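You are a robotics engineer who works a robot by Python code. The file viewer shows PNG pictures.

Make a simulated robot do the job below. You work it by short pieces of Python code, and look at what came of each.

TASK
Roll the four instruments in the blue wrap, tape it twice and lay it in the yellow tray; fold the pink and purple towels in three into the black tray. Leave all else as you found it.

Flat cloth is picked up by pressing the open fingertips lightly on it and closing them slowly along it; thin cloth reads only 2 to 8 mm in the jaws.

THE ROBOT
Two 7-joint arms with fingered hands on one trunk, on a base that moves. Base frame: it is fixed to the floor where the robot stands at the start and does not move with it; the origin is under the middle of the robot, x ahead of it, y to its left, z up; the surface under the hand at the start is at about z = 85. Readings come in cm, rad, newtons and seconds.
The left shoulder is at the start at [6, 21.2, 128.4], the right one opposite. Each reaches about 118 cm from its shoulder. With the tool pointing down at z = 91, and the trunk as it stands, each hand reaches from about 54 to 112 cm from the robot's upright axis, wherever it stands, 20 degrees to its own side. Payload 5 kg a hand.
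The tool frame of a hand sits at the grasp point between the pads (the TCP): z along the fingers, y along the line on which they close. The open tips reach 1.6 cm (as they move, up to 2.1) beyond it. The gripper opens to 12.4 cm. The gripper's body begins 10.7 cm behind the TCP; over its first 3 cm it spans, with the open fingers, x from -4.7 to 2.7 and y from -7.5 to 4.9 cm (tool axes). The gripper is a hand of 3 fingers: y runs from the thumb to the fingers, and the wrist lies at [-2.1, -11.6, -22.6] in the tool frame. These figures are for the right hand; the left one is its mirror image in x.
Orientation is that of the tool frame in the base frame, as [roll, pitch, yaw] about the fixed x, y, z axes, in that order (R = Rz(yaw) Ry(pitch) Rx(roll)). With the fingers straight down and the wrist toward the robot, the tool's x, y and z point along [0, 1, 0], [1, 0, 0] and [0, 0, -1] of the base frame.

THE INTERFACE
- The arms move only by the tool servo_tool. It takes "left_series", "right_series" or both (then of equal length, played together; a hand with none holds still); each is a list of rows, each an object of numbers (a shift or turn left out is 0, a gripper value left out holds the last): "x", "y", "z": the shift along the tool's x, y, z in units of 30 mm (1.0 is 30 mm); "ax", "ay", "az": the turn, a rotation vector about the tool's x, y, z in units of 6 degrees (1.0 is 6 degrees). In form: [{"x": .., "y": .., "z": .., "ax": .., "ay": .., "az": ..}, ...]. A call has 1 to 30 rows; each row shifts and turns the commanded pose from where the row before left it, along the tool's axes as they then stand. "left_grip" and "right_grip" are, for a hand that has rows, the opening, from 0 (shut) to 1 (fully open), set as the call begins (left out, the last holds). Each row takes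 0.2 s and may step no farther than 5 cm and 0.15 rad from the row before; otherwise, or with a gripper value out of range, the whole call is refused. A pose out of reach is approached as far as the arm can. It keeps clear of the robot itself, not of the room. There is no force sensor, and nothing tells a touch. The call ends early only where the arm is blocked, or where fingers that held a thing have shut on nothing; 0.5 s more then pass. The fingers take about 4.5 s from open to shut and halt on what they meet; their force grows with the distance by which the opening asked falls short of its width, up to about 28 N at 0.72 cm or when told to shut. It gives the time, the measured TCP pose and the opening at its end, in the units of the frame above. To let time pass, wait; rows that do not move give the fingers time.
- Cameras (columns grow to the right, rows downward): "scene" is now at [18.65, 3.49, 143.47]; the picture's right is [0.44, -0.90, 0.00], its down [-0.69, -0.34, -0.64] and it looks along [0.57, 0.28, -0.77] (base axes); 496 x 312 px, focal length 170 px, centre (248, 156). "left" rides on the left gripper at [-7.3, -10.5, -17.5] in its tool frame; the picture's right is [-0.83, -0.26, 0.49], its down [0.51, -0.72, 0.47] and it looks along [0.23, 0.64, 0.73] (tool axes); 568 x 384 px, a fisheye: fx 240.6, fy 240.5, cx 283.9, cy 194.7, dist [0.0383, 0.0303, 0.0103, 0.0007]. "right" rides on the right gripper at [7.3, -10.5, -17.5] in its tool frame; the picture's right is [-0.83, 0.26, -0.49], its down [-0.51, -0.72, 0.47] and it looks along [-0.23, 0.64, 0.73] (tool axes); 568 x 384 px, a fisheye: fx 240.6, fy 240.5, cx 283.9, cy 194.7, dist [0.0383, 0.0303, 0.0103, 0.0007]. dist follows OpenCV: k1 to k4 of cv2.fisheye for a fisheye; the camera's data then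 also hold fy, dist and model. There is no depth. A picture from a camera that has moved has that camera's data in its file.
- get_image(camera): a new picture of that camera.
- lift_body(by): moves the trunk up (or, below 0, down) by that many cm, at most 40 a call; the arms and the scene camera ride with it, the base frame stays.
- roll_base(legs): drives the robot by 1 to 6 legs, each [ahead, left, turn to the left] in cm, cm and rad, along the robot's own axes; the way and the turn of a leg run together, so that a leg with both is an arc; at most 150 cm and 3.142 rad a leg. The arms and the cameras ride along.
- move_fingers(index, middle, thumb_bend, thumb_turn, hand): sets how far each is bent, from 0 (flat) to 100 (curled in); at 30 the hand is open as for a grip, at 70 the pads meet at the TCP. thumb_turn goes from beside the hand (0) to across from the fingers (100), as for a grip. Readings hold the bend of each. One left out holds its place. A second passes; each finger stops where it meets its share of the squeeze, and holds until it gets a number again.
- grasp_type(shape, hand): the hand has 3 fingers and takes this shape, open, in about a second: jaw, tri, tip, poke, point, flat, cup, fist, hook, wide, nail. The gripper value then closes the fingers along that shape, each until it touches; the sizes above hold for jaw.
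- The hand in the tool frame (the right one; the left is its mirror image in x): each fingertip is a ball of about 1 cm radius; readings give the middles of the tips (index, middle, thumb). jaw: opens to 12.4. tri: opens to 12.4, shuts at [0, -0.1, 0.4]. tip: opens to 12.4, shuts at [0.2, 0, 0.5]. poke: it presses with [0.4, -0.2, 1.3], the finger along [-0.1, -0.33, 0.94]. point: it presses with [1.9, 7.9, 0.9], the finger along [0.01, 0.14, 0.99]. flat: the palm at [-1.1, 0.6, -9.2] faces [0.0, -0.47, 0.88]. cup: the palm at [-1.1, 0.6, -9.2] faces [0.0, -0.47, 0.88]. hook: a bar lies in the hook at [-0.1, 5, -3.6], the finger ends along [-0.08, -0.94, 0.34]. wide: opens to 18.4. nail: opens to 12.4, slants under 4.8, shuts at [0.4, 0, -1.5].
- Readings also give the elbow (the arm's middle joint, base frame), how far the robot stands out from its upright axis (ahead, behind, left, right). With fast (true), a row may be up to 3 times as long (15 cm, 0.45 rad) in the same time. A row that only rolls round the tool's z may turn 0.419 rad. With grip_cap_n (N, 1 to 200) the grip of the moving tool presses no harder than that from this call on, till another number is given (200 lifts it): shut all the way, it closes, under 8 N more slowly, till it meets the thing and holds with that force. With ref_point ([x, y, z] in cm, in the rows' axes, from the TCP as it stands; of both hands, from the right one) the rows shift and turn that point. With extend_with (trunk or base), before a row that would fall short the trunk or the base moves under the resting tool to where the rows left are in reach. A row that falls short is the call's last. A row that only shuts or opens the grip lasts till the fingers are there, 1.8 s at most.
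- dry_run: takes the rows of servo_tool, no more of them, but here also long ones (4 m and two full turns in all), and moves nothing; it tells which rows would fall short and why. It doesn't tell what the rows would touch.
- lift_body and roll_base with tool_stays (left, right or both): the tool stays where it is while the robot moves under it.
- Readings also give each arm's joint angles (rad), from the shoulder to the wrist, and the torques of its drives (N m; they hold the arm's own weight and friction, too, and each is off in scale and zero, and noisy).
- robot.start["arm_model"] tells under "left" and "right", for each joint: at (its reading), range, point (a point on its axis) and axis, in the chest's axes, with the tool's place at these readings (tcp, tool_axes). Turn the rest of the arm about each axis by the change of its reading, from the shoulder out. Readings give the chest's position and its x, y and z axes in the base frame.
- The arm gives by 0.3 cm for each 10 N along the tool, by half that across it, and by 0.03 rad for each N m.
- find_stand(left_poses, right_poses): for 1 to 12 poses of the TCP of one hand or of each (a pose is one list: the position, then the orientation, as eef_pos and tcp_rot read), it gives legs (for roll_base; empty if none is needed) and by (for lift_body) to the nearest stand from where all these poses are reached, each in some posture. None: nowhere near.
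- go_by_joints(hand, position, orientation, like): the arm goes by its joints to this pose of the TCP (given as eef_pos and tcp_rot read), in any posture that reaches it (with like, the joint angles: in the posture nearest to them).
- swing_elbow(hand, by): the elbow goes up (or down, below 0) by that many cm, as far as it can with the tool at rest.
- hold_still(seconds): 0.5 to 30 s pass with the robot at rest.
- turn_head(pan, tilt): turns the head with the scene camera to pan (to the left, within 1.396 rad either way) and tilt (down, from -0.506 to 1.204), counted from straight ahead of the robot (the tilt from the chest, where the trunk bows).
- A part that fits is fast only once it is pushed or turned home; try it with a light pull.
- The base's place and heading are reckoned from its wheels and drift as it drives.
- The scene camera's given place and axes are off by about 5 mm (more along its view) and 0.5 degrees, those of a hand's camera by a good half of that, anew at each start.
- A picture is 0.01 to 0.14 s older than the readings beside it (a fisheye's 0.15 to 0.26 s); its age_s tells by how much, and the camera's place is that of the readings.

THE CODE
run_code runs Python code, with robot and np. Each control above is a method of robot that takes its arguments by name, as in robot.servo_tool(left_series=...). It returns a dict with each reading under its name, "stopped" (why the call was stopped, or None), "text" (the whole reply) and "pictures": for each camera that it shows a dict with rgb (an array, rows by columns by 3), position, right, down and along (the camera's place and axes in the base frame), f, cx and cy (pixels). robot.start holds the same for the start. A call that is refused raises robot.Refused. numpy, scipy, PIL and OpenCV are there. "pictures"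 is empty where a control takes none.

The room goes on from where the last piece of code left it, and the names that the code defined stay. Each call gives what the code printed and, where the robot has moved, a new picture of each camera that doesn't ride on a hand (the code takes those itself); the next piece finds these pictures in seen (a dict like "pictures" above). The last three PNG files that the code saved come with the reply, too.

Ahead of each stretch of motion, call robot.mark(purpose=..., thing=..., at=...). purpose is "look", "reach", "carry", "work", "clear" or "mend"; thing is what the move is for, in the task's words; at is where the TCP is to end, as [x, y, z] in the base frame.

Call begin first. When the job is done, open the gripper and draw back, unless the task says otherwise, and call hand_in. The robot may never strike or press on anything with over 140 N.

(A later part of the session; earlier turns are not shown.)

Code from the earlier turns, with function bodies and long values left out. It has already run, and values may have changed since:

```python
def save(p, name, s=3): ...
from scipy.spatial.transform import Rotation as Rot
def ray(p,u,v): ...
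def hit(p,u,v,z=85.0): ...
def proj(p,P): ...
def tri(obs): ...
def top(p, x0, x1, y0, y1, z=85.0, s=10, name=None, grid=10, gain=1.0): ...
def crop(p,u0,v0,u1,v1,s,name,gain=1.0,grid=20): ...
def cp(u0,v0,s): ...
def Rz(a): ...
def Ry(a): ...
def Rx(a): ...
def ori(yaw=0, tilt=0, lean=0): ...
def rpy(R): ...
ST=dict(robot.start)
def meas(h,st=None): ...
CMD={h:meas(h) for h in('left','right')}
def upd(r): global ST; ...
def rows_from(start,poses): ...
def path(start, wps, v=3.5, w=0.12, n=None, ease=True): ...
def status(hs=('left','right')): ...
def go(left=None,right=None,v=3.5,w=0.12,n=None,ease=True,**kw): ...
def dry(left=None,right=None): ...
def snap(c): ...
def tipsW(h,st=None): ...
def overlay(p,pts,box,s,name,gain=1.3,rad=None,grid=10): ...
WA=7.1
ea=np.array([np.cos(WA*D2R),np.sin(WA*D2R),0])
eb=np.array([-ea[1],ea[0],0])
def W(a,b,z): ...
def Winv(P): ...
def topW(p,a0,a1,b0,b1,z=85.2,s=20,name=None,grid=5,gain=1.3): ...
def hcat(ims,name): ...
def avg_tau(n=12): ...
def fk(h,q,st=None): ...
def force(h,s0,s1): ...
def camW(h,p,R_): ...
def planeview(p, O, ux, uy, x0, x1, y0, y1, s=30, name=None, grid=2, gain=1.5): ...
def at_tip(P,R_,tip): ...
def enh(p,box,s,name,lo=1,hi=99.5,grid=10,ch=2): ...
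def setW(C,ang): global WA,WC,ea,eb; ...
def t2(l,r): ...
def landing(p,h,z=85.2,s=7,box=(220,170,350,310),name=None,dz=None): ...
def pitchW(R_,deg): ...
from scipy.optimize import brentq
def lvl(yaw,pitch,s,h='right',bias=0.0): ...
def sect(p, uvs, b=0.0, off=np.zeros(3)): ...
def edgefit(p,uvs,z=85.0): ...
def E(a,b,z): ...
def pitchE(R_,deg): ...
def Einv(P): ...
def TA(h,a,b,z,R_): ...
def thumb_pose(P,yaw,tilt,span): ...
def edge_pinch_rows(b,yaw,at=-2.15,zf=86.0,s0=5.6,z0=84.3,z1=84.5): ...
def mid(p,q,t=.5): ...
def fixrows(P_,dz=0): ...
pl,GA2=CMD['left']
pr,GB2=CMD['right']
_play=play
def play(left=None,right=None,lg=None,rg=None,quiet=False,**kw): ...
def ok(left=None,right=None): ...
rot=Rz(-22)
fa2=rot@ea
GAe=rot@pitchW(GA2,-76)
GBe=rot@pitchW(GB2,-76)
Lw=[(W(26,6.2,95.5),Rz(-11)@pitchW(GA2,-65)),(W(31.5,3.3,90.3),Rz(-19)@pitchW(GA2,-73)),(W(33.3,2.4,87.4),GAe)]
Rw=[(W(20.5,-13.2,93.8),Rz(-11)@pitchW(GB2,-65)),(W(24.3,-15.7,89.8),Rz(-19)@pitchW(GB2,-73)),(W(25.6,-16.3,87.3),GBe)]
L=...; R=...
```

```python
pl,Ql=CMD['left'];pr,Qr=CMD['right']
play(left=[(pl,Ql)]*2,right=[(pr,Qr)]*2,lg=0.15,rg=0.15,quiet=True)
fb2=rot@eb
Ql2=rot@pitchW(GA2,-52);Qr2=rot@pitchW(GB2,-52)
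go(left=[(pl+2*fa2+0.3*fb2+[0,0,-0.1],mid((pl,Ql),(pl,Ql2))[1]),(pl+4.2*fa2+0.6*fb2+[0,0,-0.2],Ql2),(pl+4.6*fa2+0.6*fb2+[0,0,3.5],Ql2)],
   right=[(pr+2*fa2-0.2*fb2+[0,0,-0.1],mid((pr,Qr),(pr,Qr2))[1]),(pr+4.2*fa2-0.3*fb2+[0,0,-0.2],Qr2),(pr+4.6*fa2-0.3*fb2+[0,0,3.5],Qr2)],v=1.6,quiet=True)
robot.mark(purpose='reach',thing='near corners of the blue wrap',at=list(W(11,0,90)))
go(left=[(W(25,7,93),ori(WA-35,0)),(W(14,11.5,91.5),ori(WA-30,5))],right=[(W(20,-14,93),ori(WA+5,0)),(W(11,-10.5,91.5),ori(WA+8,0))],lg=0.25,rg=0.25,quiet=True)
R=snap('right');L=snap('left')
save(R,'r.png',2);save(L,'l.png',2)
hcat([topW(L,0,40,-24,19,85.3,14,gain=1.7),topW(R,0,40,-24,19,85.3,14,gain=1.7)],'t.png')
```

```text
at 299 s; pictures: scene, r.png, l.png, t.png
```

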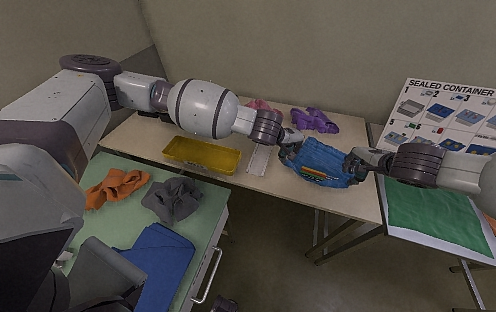

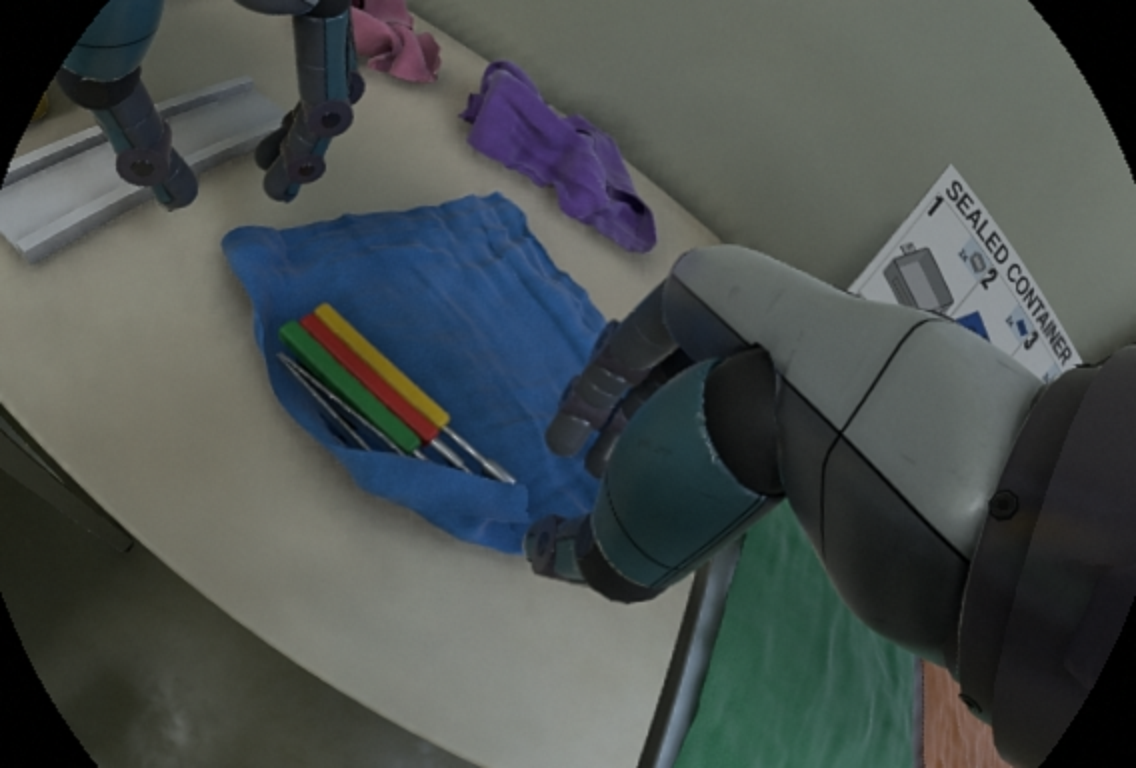

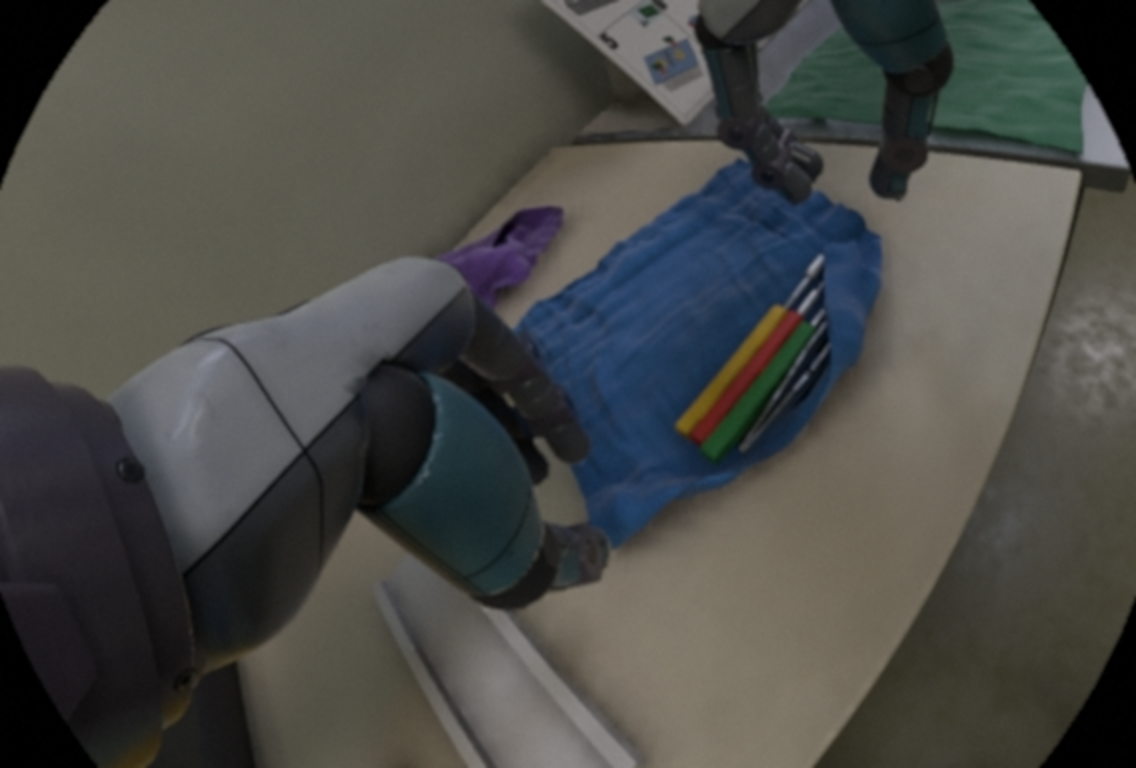

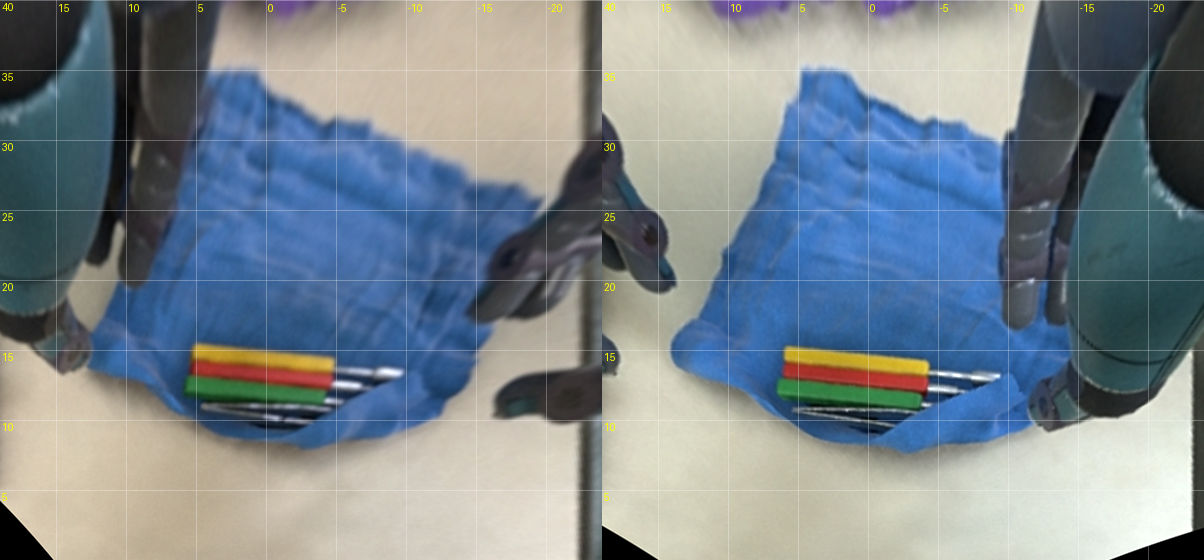

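```python
enh(R,(100,100,280,290),6,'r.png',grid=10)
enh(L,(275,100,455,290),6,'l.png',grid=10)
for n,l,r in [('yel L',(340,213),(162,155)),('green L',(357,228),(142,164)),('tw joint',(372,224),(140,177)),('yel tip',(411,128),(257,241)),('flap tip',(413,134),(263,244)),('twist',(415,195),(166,225))]:
    print(n,t2(l,r))
hcat([topW(R,5,22,-16,17,85.5,36,gain=2.0)],'t.png')
```

```text
yel L (array([14.38,  5.2 , 86.07]), array([0.1, 0.1]))
green L (array([11.61,  5.82, 86.24]), array([0.04, 0.04]))
tw joint (array([10.27,  4.77, 86.41]), array([0.04, 0.04]))
yel tip (array([13.04, -9.42, 85.52]), array([0.04, 0.04]))
flap tip (array([ 14.05, -10.66,  83.24]), array([0.34, 0.34]))
twist (array([ 8.33, -0.51, 85.38]), array([0.03, 0.03]))
at 299 s; pictures: r.png, l.png, t.png
```

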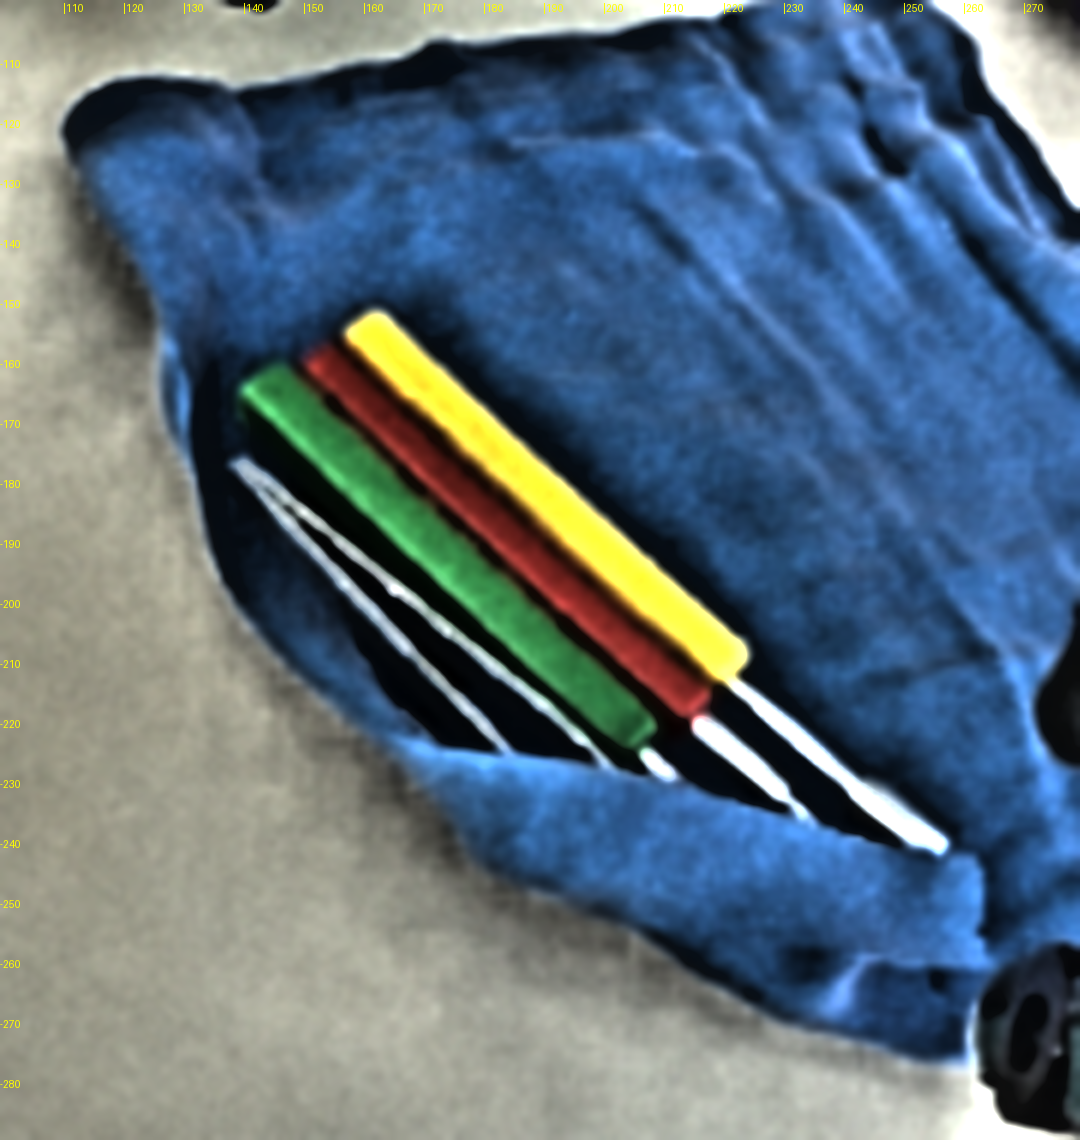

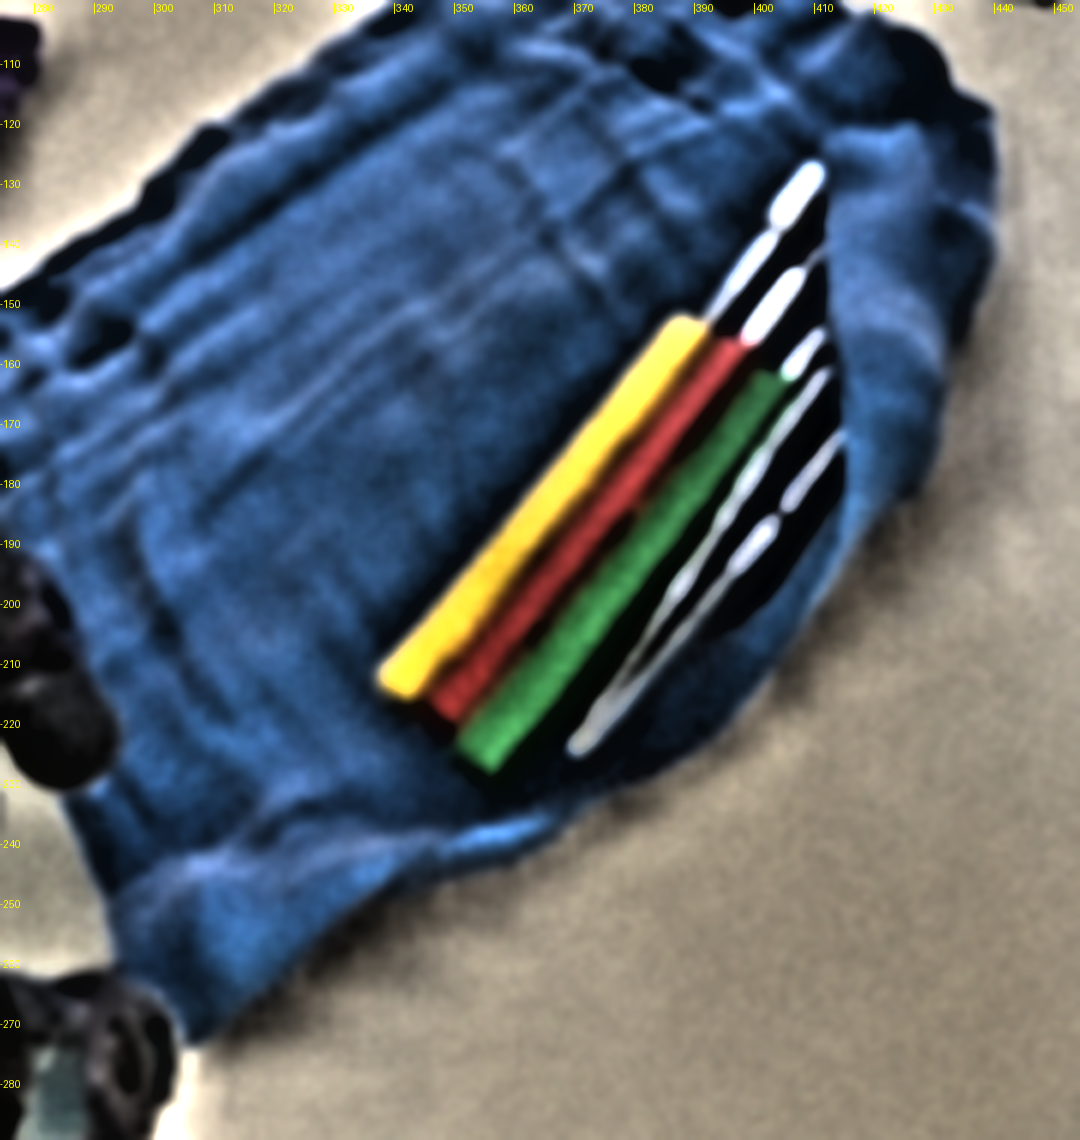

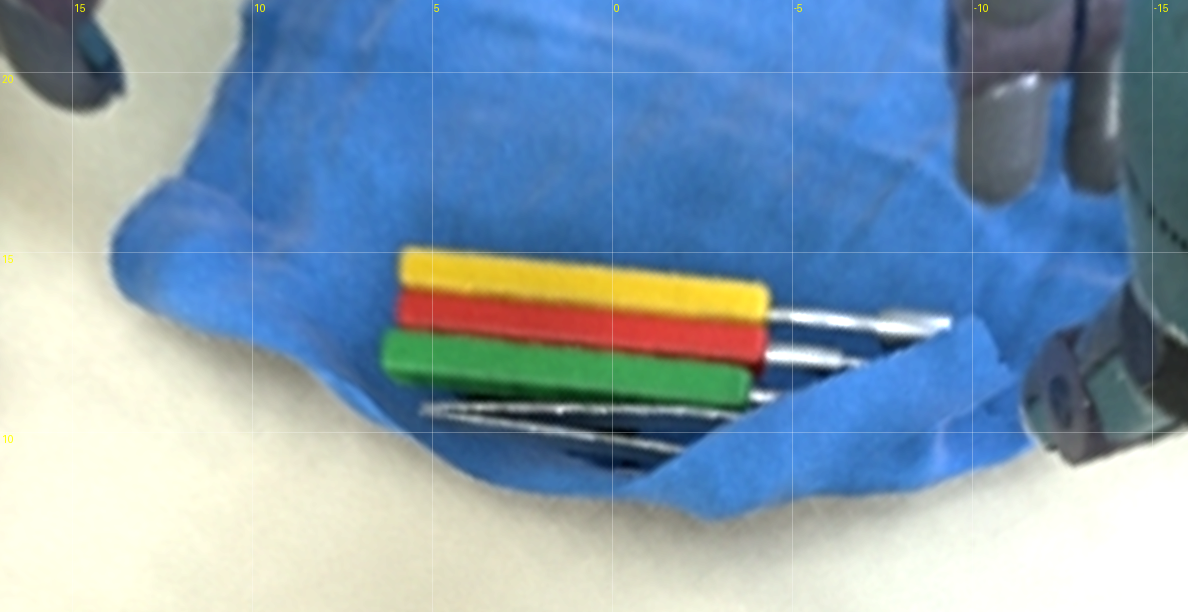

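```python
for n,l,r in [('band corner',(428,181),(180,245)),('band mid',(431,163),(205,255)),('hem corner',(427,121),(263,260)),('fold corner',(412,123),(262,242)),('nearfold end',(439,118),(260,276)),('dome end',(306,272),(112,122)),('dome far',(292,250),(139,114))]:
    print(n,t2(l,r))
crop(R,150,210,275,290,10,'r.png',gain=2.2,grid=10)
crop(L,395,105,455,215,10,'l.png',gain=2.2,grid=10)
```

```text
band corner (array([ 7.79, -2.84, 85.04]), array([0.17, 0.17]))
band mid (array([ 8.62, -5.51, 84.67]), array([0.17, 0.17]))
hem corner (array([ 11.41, -11.02,  85.71]), array([0.06, 0.06]))
fold corner (array([13.03, -9.87, 86.  ]), array([0.03, 0.03]))
nearfold end (array([  9.67, -11.42,  86.15]), array([0.28, 0.28]))
dome end (array([13.27, 12.56, 86.39]), array([0.01, 0.01]))
dome far (array([16.82, 11.65, 86.05]), array([0.03, 0.03]))
at 299 s; pictures: r.png, l.png
```

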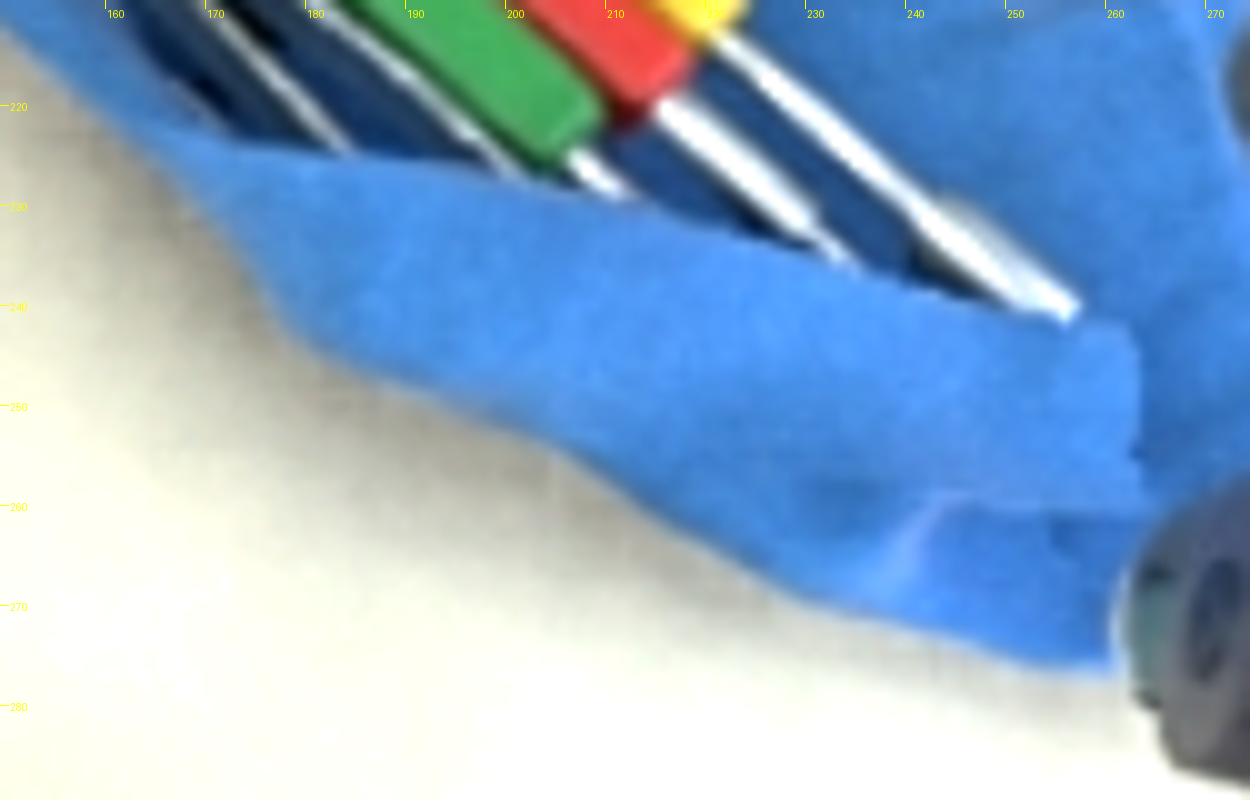

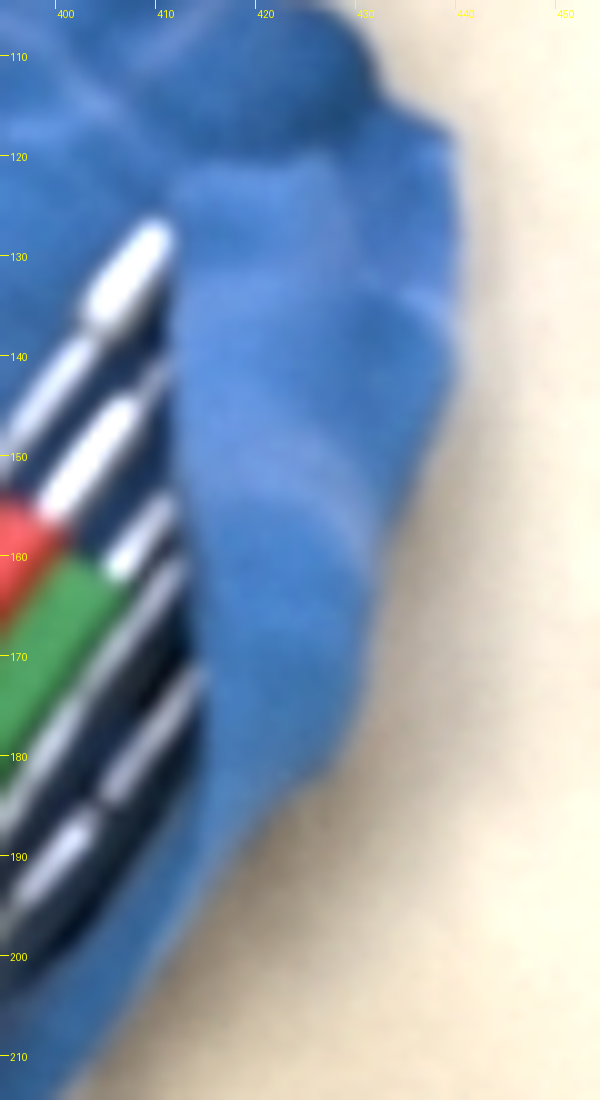

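```python
S=snap('scene'); L=snap('left'); R=snap('right')
status()
save(S,'s.png',2); save(L,'l.png',2); save(R,'r.png',2)
```

```text
left t 298.7 pos [63.34  7.58 91.55] err [-0.11  0.14  0.05] rot err [ 0.1 -0.1  0.3] w 3.07 tips [[-0.8, 2.57, 0.5], [1.62, 2.54, 0.48], [-0.02, -2.58, 0.27]] 
   q [1.806, 0.881, -1.754, 2.194, 0.597, -1.042, 1.237] tau [32.58, 1.93, 16.68, 2.35, -0.99, 0.45, 0.22] elbow [38.59, 55.79, 122.19] bend [60.0, 60.0, 60.0, 100.0]
right t 298.7 pos [ 63.89 -14.96  91.54] err [ 0.16 -0.2   0.04] rot err [ 0.2 -0.  -0.5] w 3.03 tips [[0.86, 2.46, 0.56], [-1.46, 2.46, 0.5], [0.06, -2.59, 0.3]] 
   q [2.18, 0.911, -2.168, 2.169, 0.721, -0.874, 1.365] tau [36.3, -2.23, 17.47, 1.52, -1.29, 0.32, 0.47] elbow [37.4, -57.11, 132.89] bend [60.0, 60.0, 60.0, 100.0]
at 299 s; pictures: s.png, l.png, r.png
```

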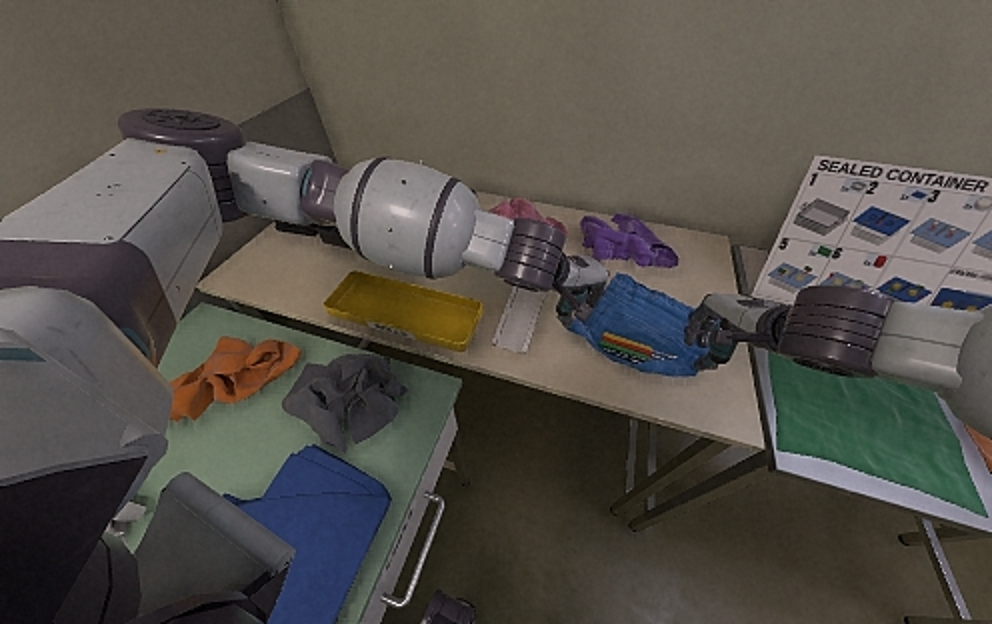

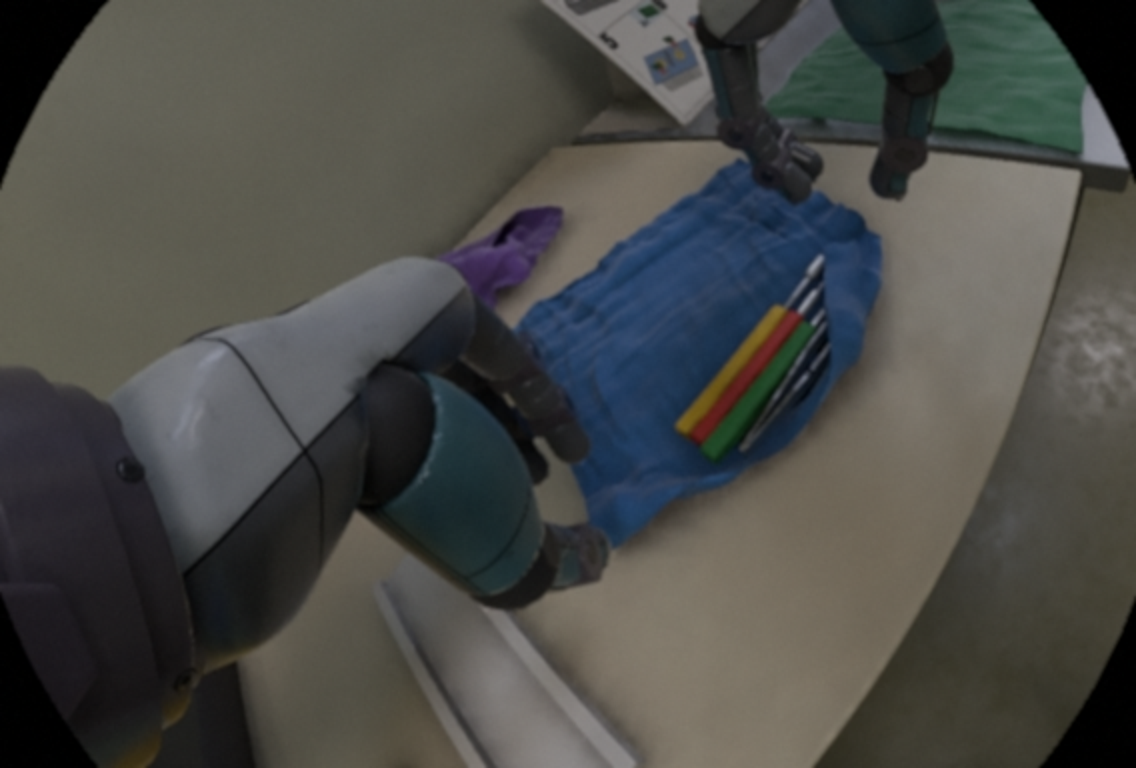

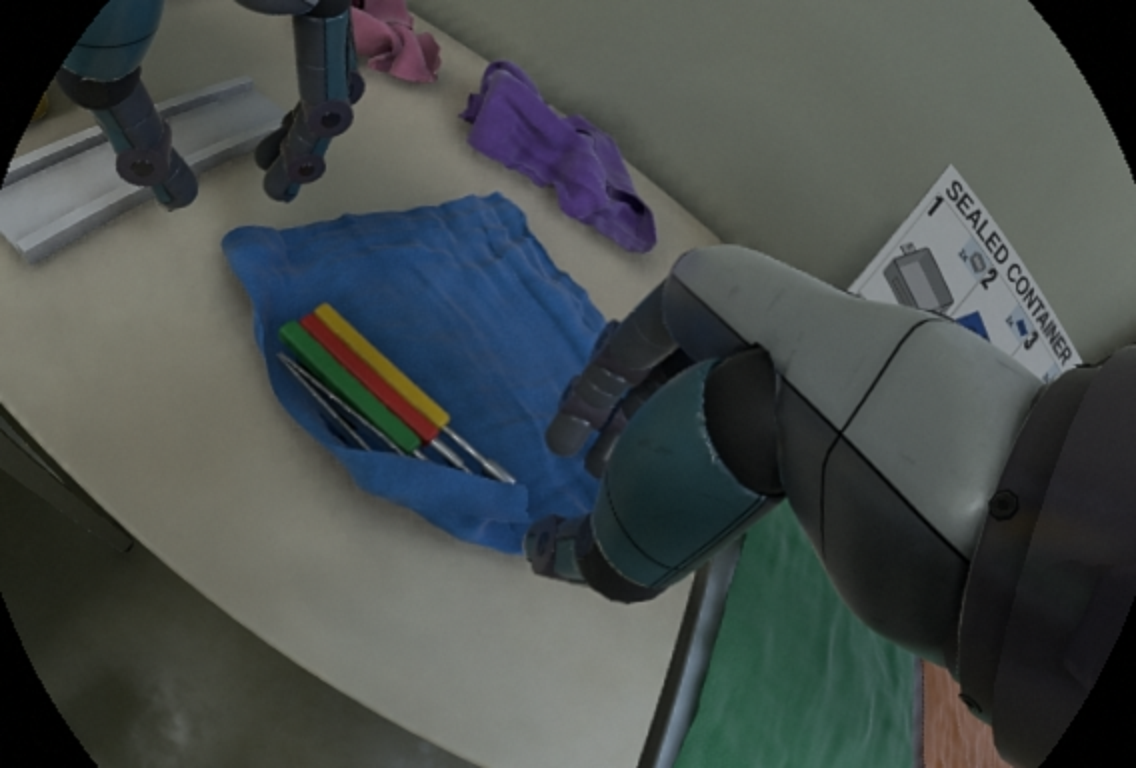

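```python
hcat([topW(L,-2,38,-24,18,85.4,18,gain=1.6),topW(R,-2,38,-24,18,85.4,18,gain=1.6)],'t.png')
enh(R,(100,90,300,290),5,'r.png'); enh(L,(250,70,460,290),5,'l.png')
```

```text
at 299 s; pictures: t.png, r.png, l.png
```

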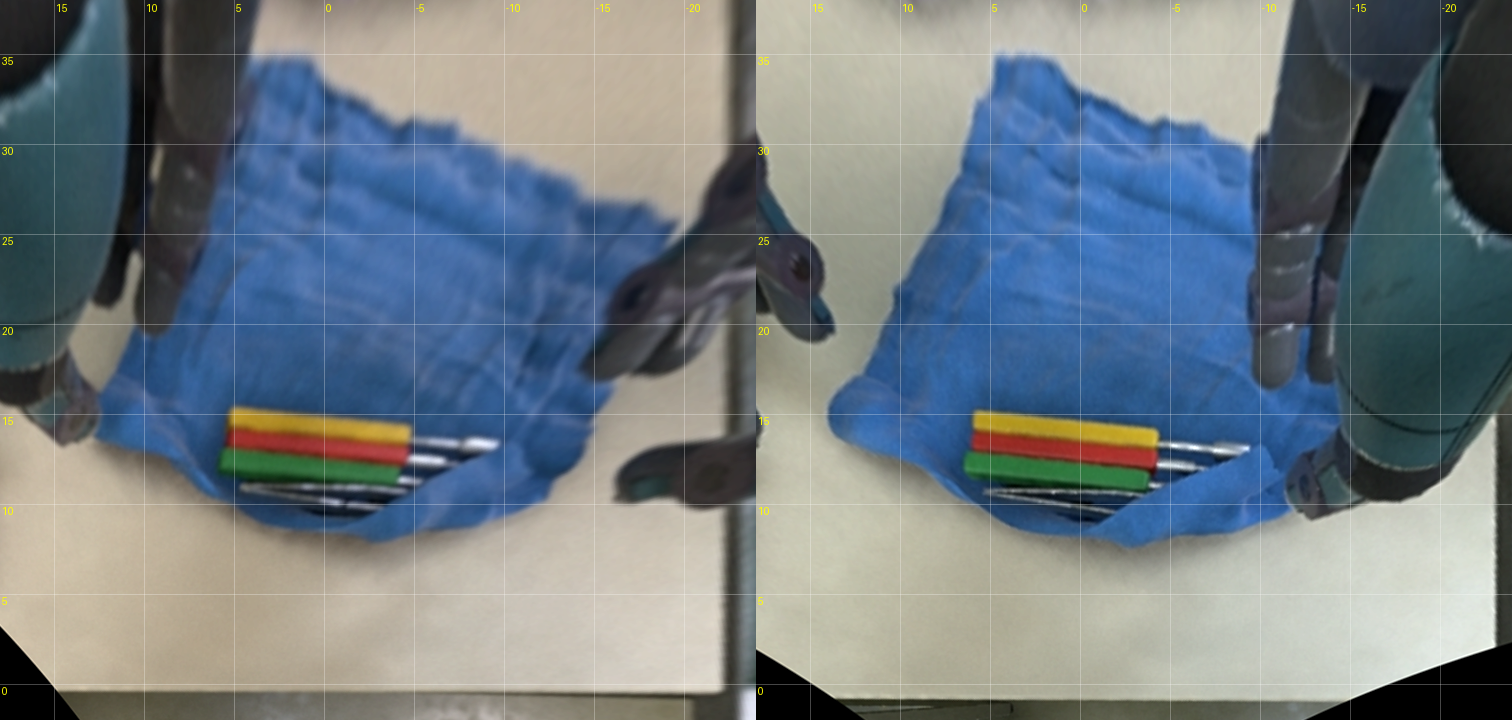

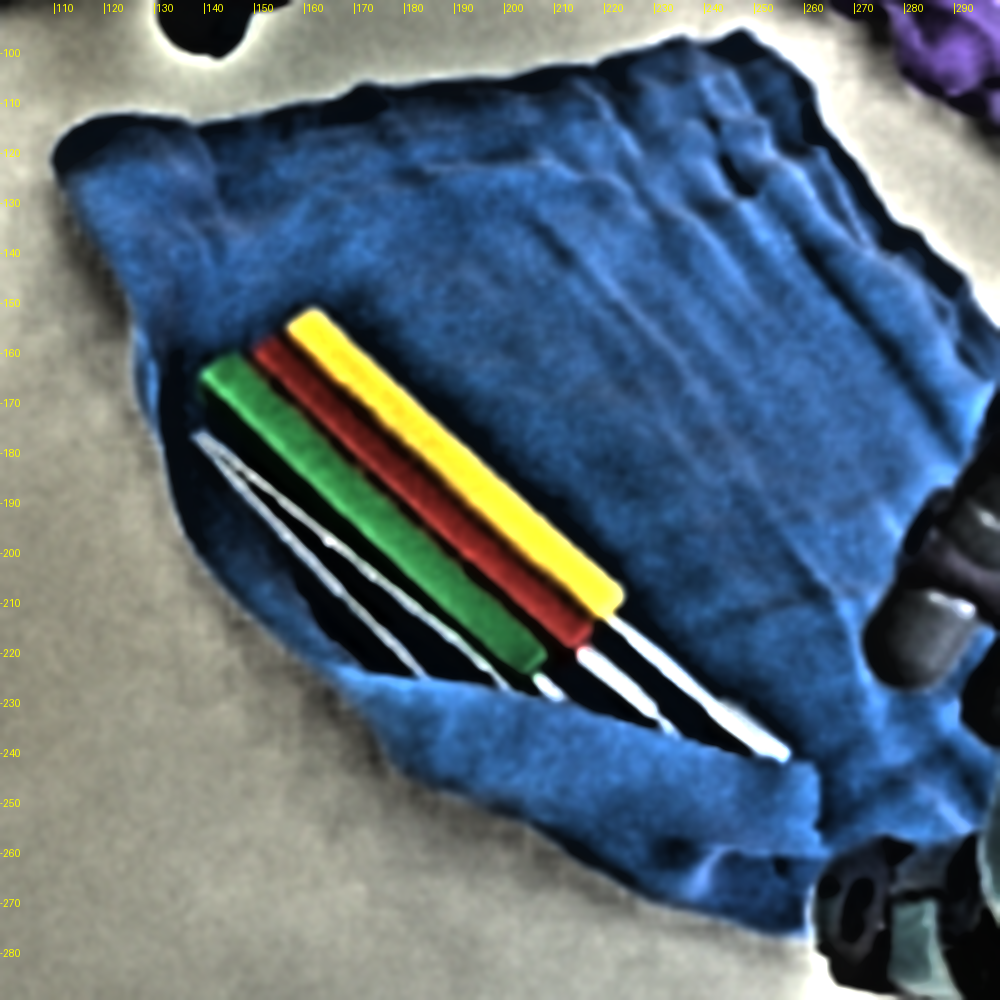

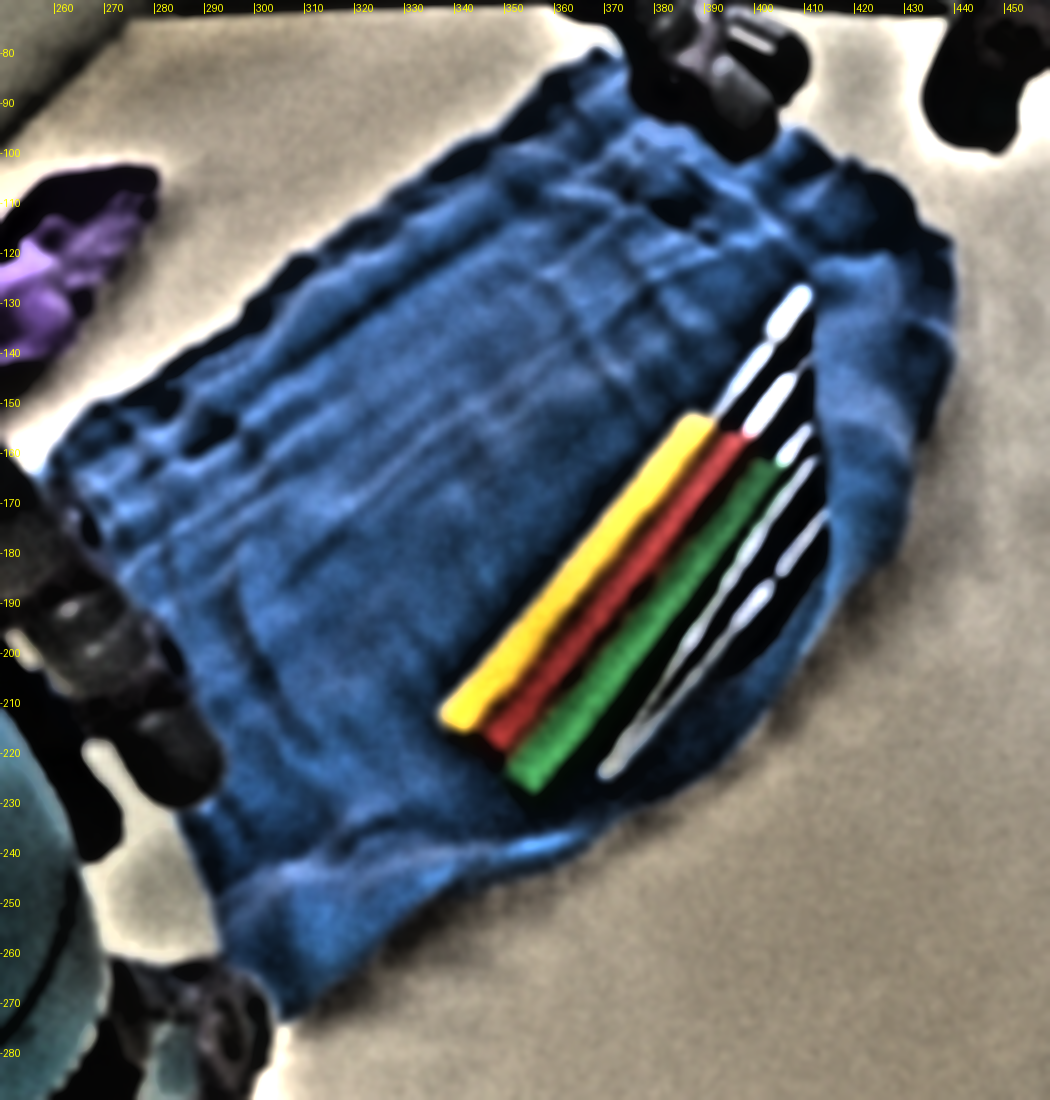

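```python
for n,l,r in [('foldcorner',(412,121),(260,242)),('hemcorner',(427,120),(262,258)),('hemnear',(428,178),(178,243)),('twist',(415,190),(168,225)),('ytip',(410,127),(257,241)),('yh_r',(389,153),(222,210)),('yh_l',(340,212),(160,153)),('joint',(369,224),(138,176)),('bump',(434,137),(240,262)),('dome',(303,273),(110,121))]:
    print(n,t2(l,r))
crop(R,150,200,290,290,9,'r.png',gain=2.0,grid=10); crop(L,380,90,450,210,9,'l.png',gain=2.0,grid=10)
crop(S,280,130,370,200,12,'s.png',gain=1.6,grid=10)
```

```text
foldcorner (array([12.66, -9.56, 86.64]), array([0.15, 0.15]))
hemcorner (array([ 11.24, -10.68,  86.24]), array([0.02, 0.02]))
hemnear (array([ 7.58, -2.64, 85.93]), array([0.22, 0.22]))
twist (array([ 8.33, -0.76, 85.93]), array([0.1, 0.1]))
ytip (array([13.07, -9.4 , 85.66]), array([0.13, 0.13]))
yh_r (array([13.42, -4.2 , 86.1 ]), array([0.11, 0.11]))
yh_l (array([14.02,  5.28, 86.7 ]), array([0.11, 0.11]))
joint (array([10.31,  4.97, 86.57]), array([0.19, 0.19]))
bump (array([ 9.77, -8.98, 85.32]), array([0.02, 0.02]))
dome (array([13.28, 12.82, 86.49]), array([0.12, 0.12]))
at 299 s; pictures: r.png, l.png, s.png
```

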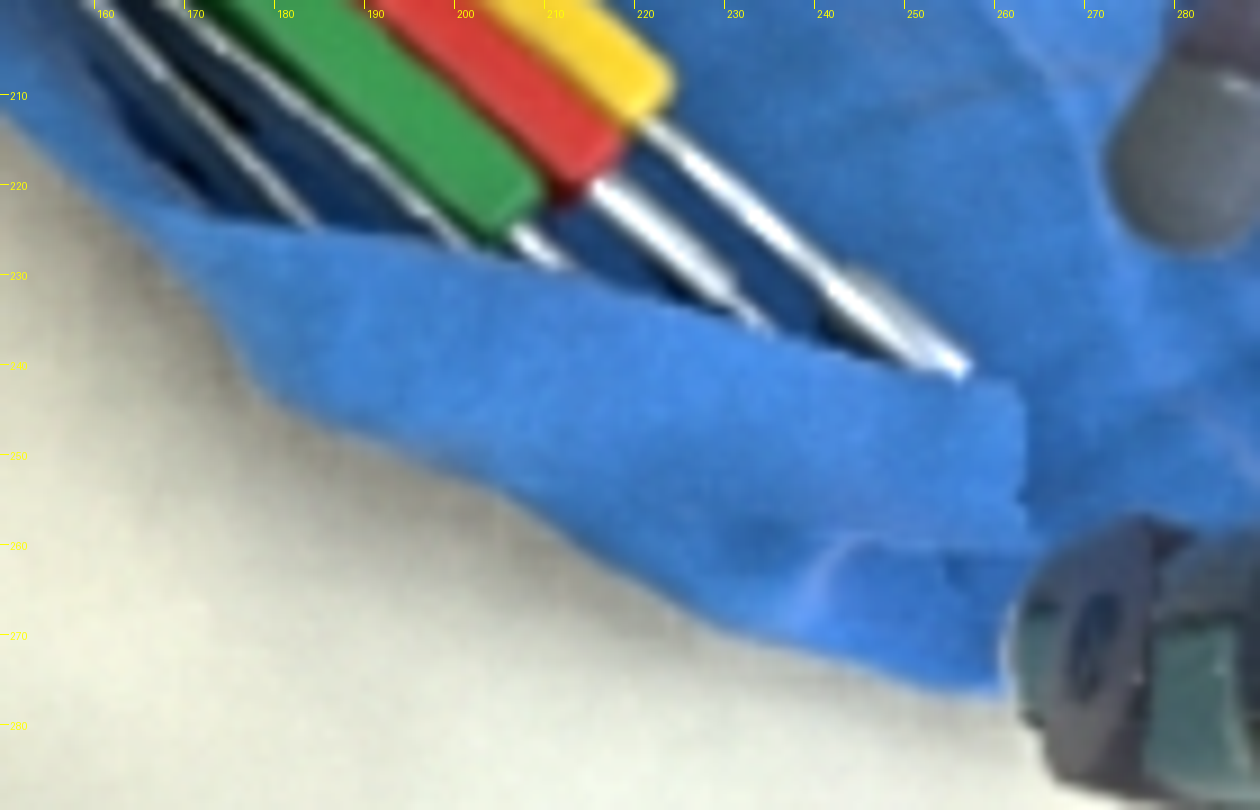

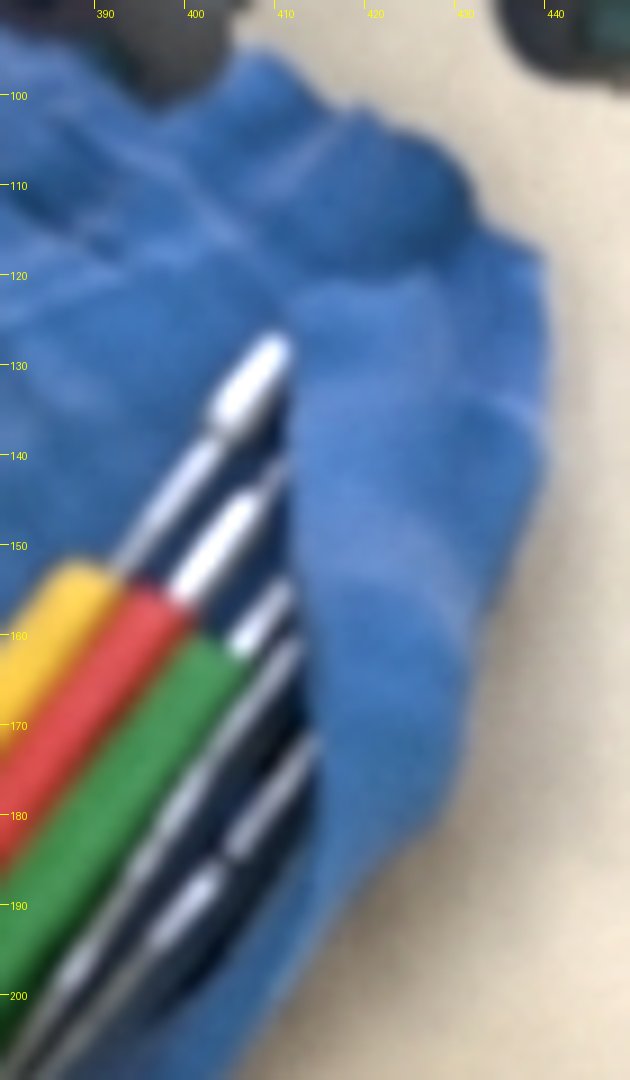

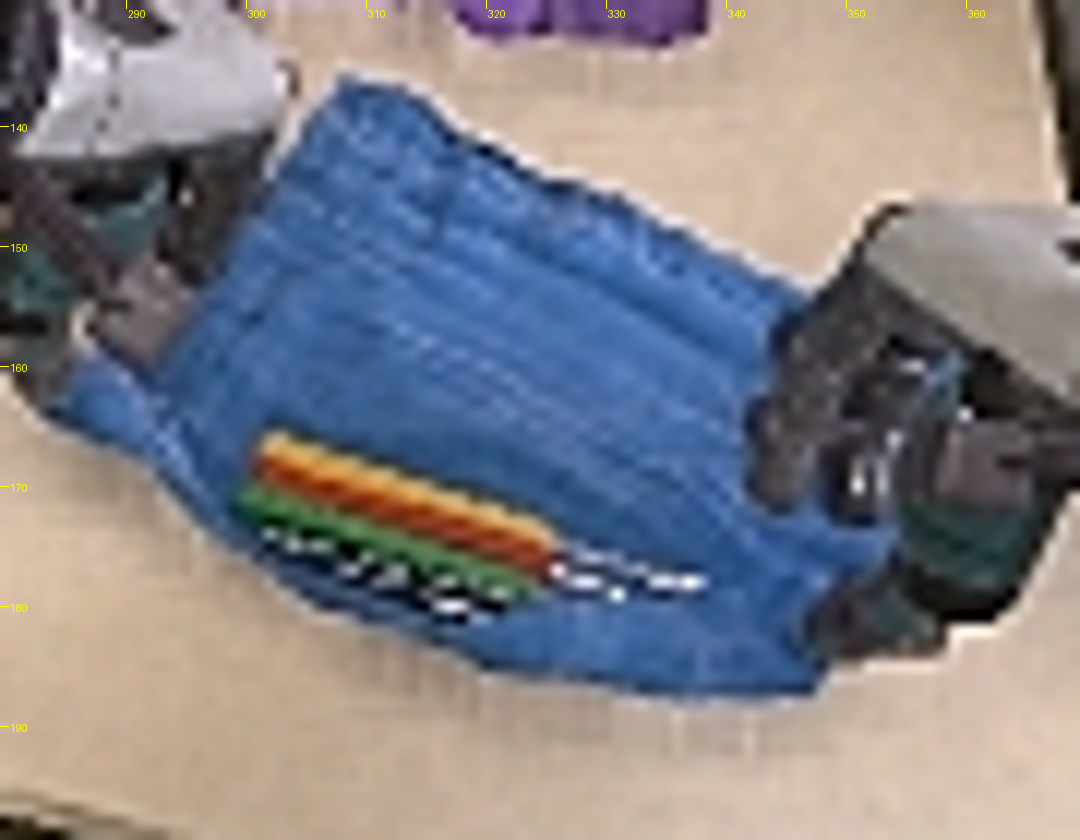

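```python
def two_tip(Pf,zt,yaw,s,lean=0):
    # finger-centre Pf (mid-plane), thumb centre height zt, span s
    t=brentq(lambda t:(ori(yaw,t,lean)@np.array([0,s,0.2]))[2]-(Pf[2]-zt),-60,60)
    return at_tip(Pf,ori(yaw,t,lean),[0,s/2,0.52])
Pf=W(16.35,-10.15,85.92)
ss=5.15+0.55*np.arange(0,13)
zt=np.interp(ss,[5.15,6.3,7.8,12],[86.35,86.3,86.0,85.98])
PR=[two_tip(Pf,z,WA,s) for s,z in zip(ss,zt)]
robot.mark(purpose='mend',thing='blue wrap, folded right near corner',at=list(PR[-1][0]))
s0=dict(ST)
go(right=[(PR[0][0]+[0,0,1.5],PR[0][1]),PR[0]],v=1.5)
print([Winv(t).round(2) for t in tipsW('right')],force('right',s0,ST))
L=snap('left');R=snap('right')
crop(L,370,80,460,210,7,'l.png',gain=2.0,grid=10);crop(R,170,170,340,310,7,'r.png',gain=2.0,grid=10)
```

```text
right t 300.3 pos [ 66.6  -14.23  86.6 ] err [ 0.15 -0.23  0.05] rot err [-0.1 -0.3 -0.4] w 3.03 tips [[0.86, 2.46, 0.56], [-1.46, 2.46, 0.5], [0.06, -2.59, 0.3]] 
   q [2.087, 0.813, -2.15, 2.056, 0.707, -0.934, 1.496] tau [38.39, -2.47, 17.27, 0.98, -1.4, 0.39, 0.19] elbow [41.11, -53.91, 130.31] bend [60.0, 60.0, 60.0, 100.0]
[array([16.36, -9.56, 85.94]), array([ 16.34, -11.88,  86.  ]), array([ 11.32, -10.32,  86.41])] [-0.1  0.4 -1. ]
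at 300 s; pictures: scene, l.png, r.png
```

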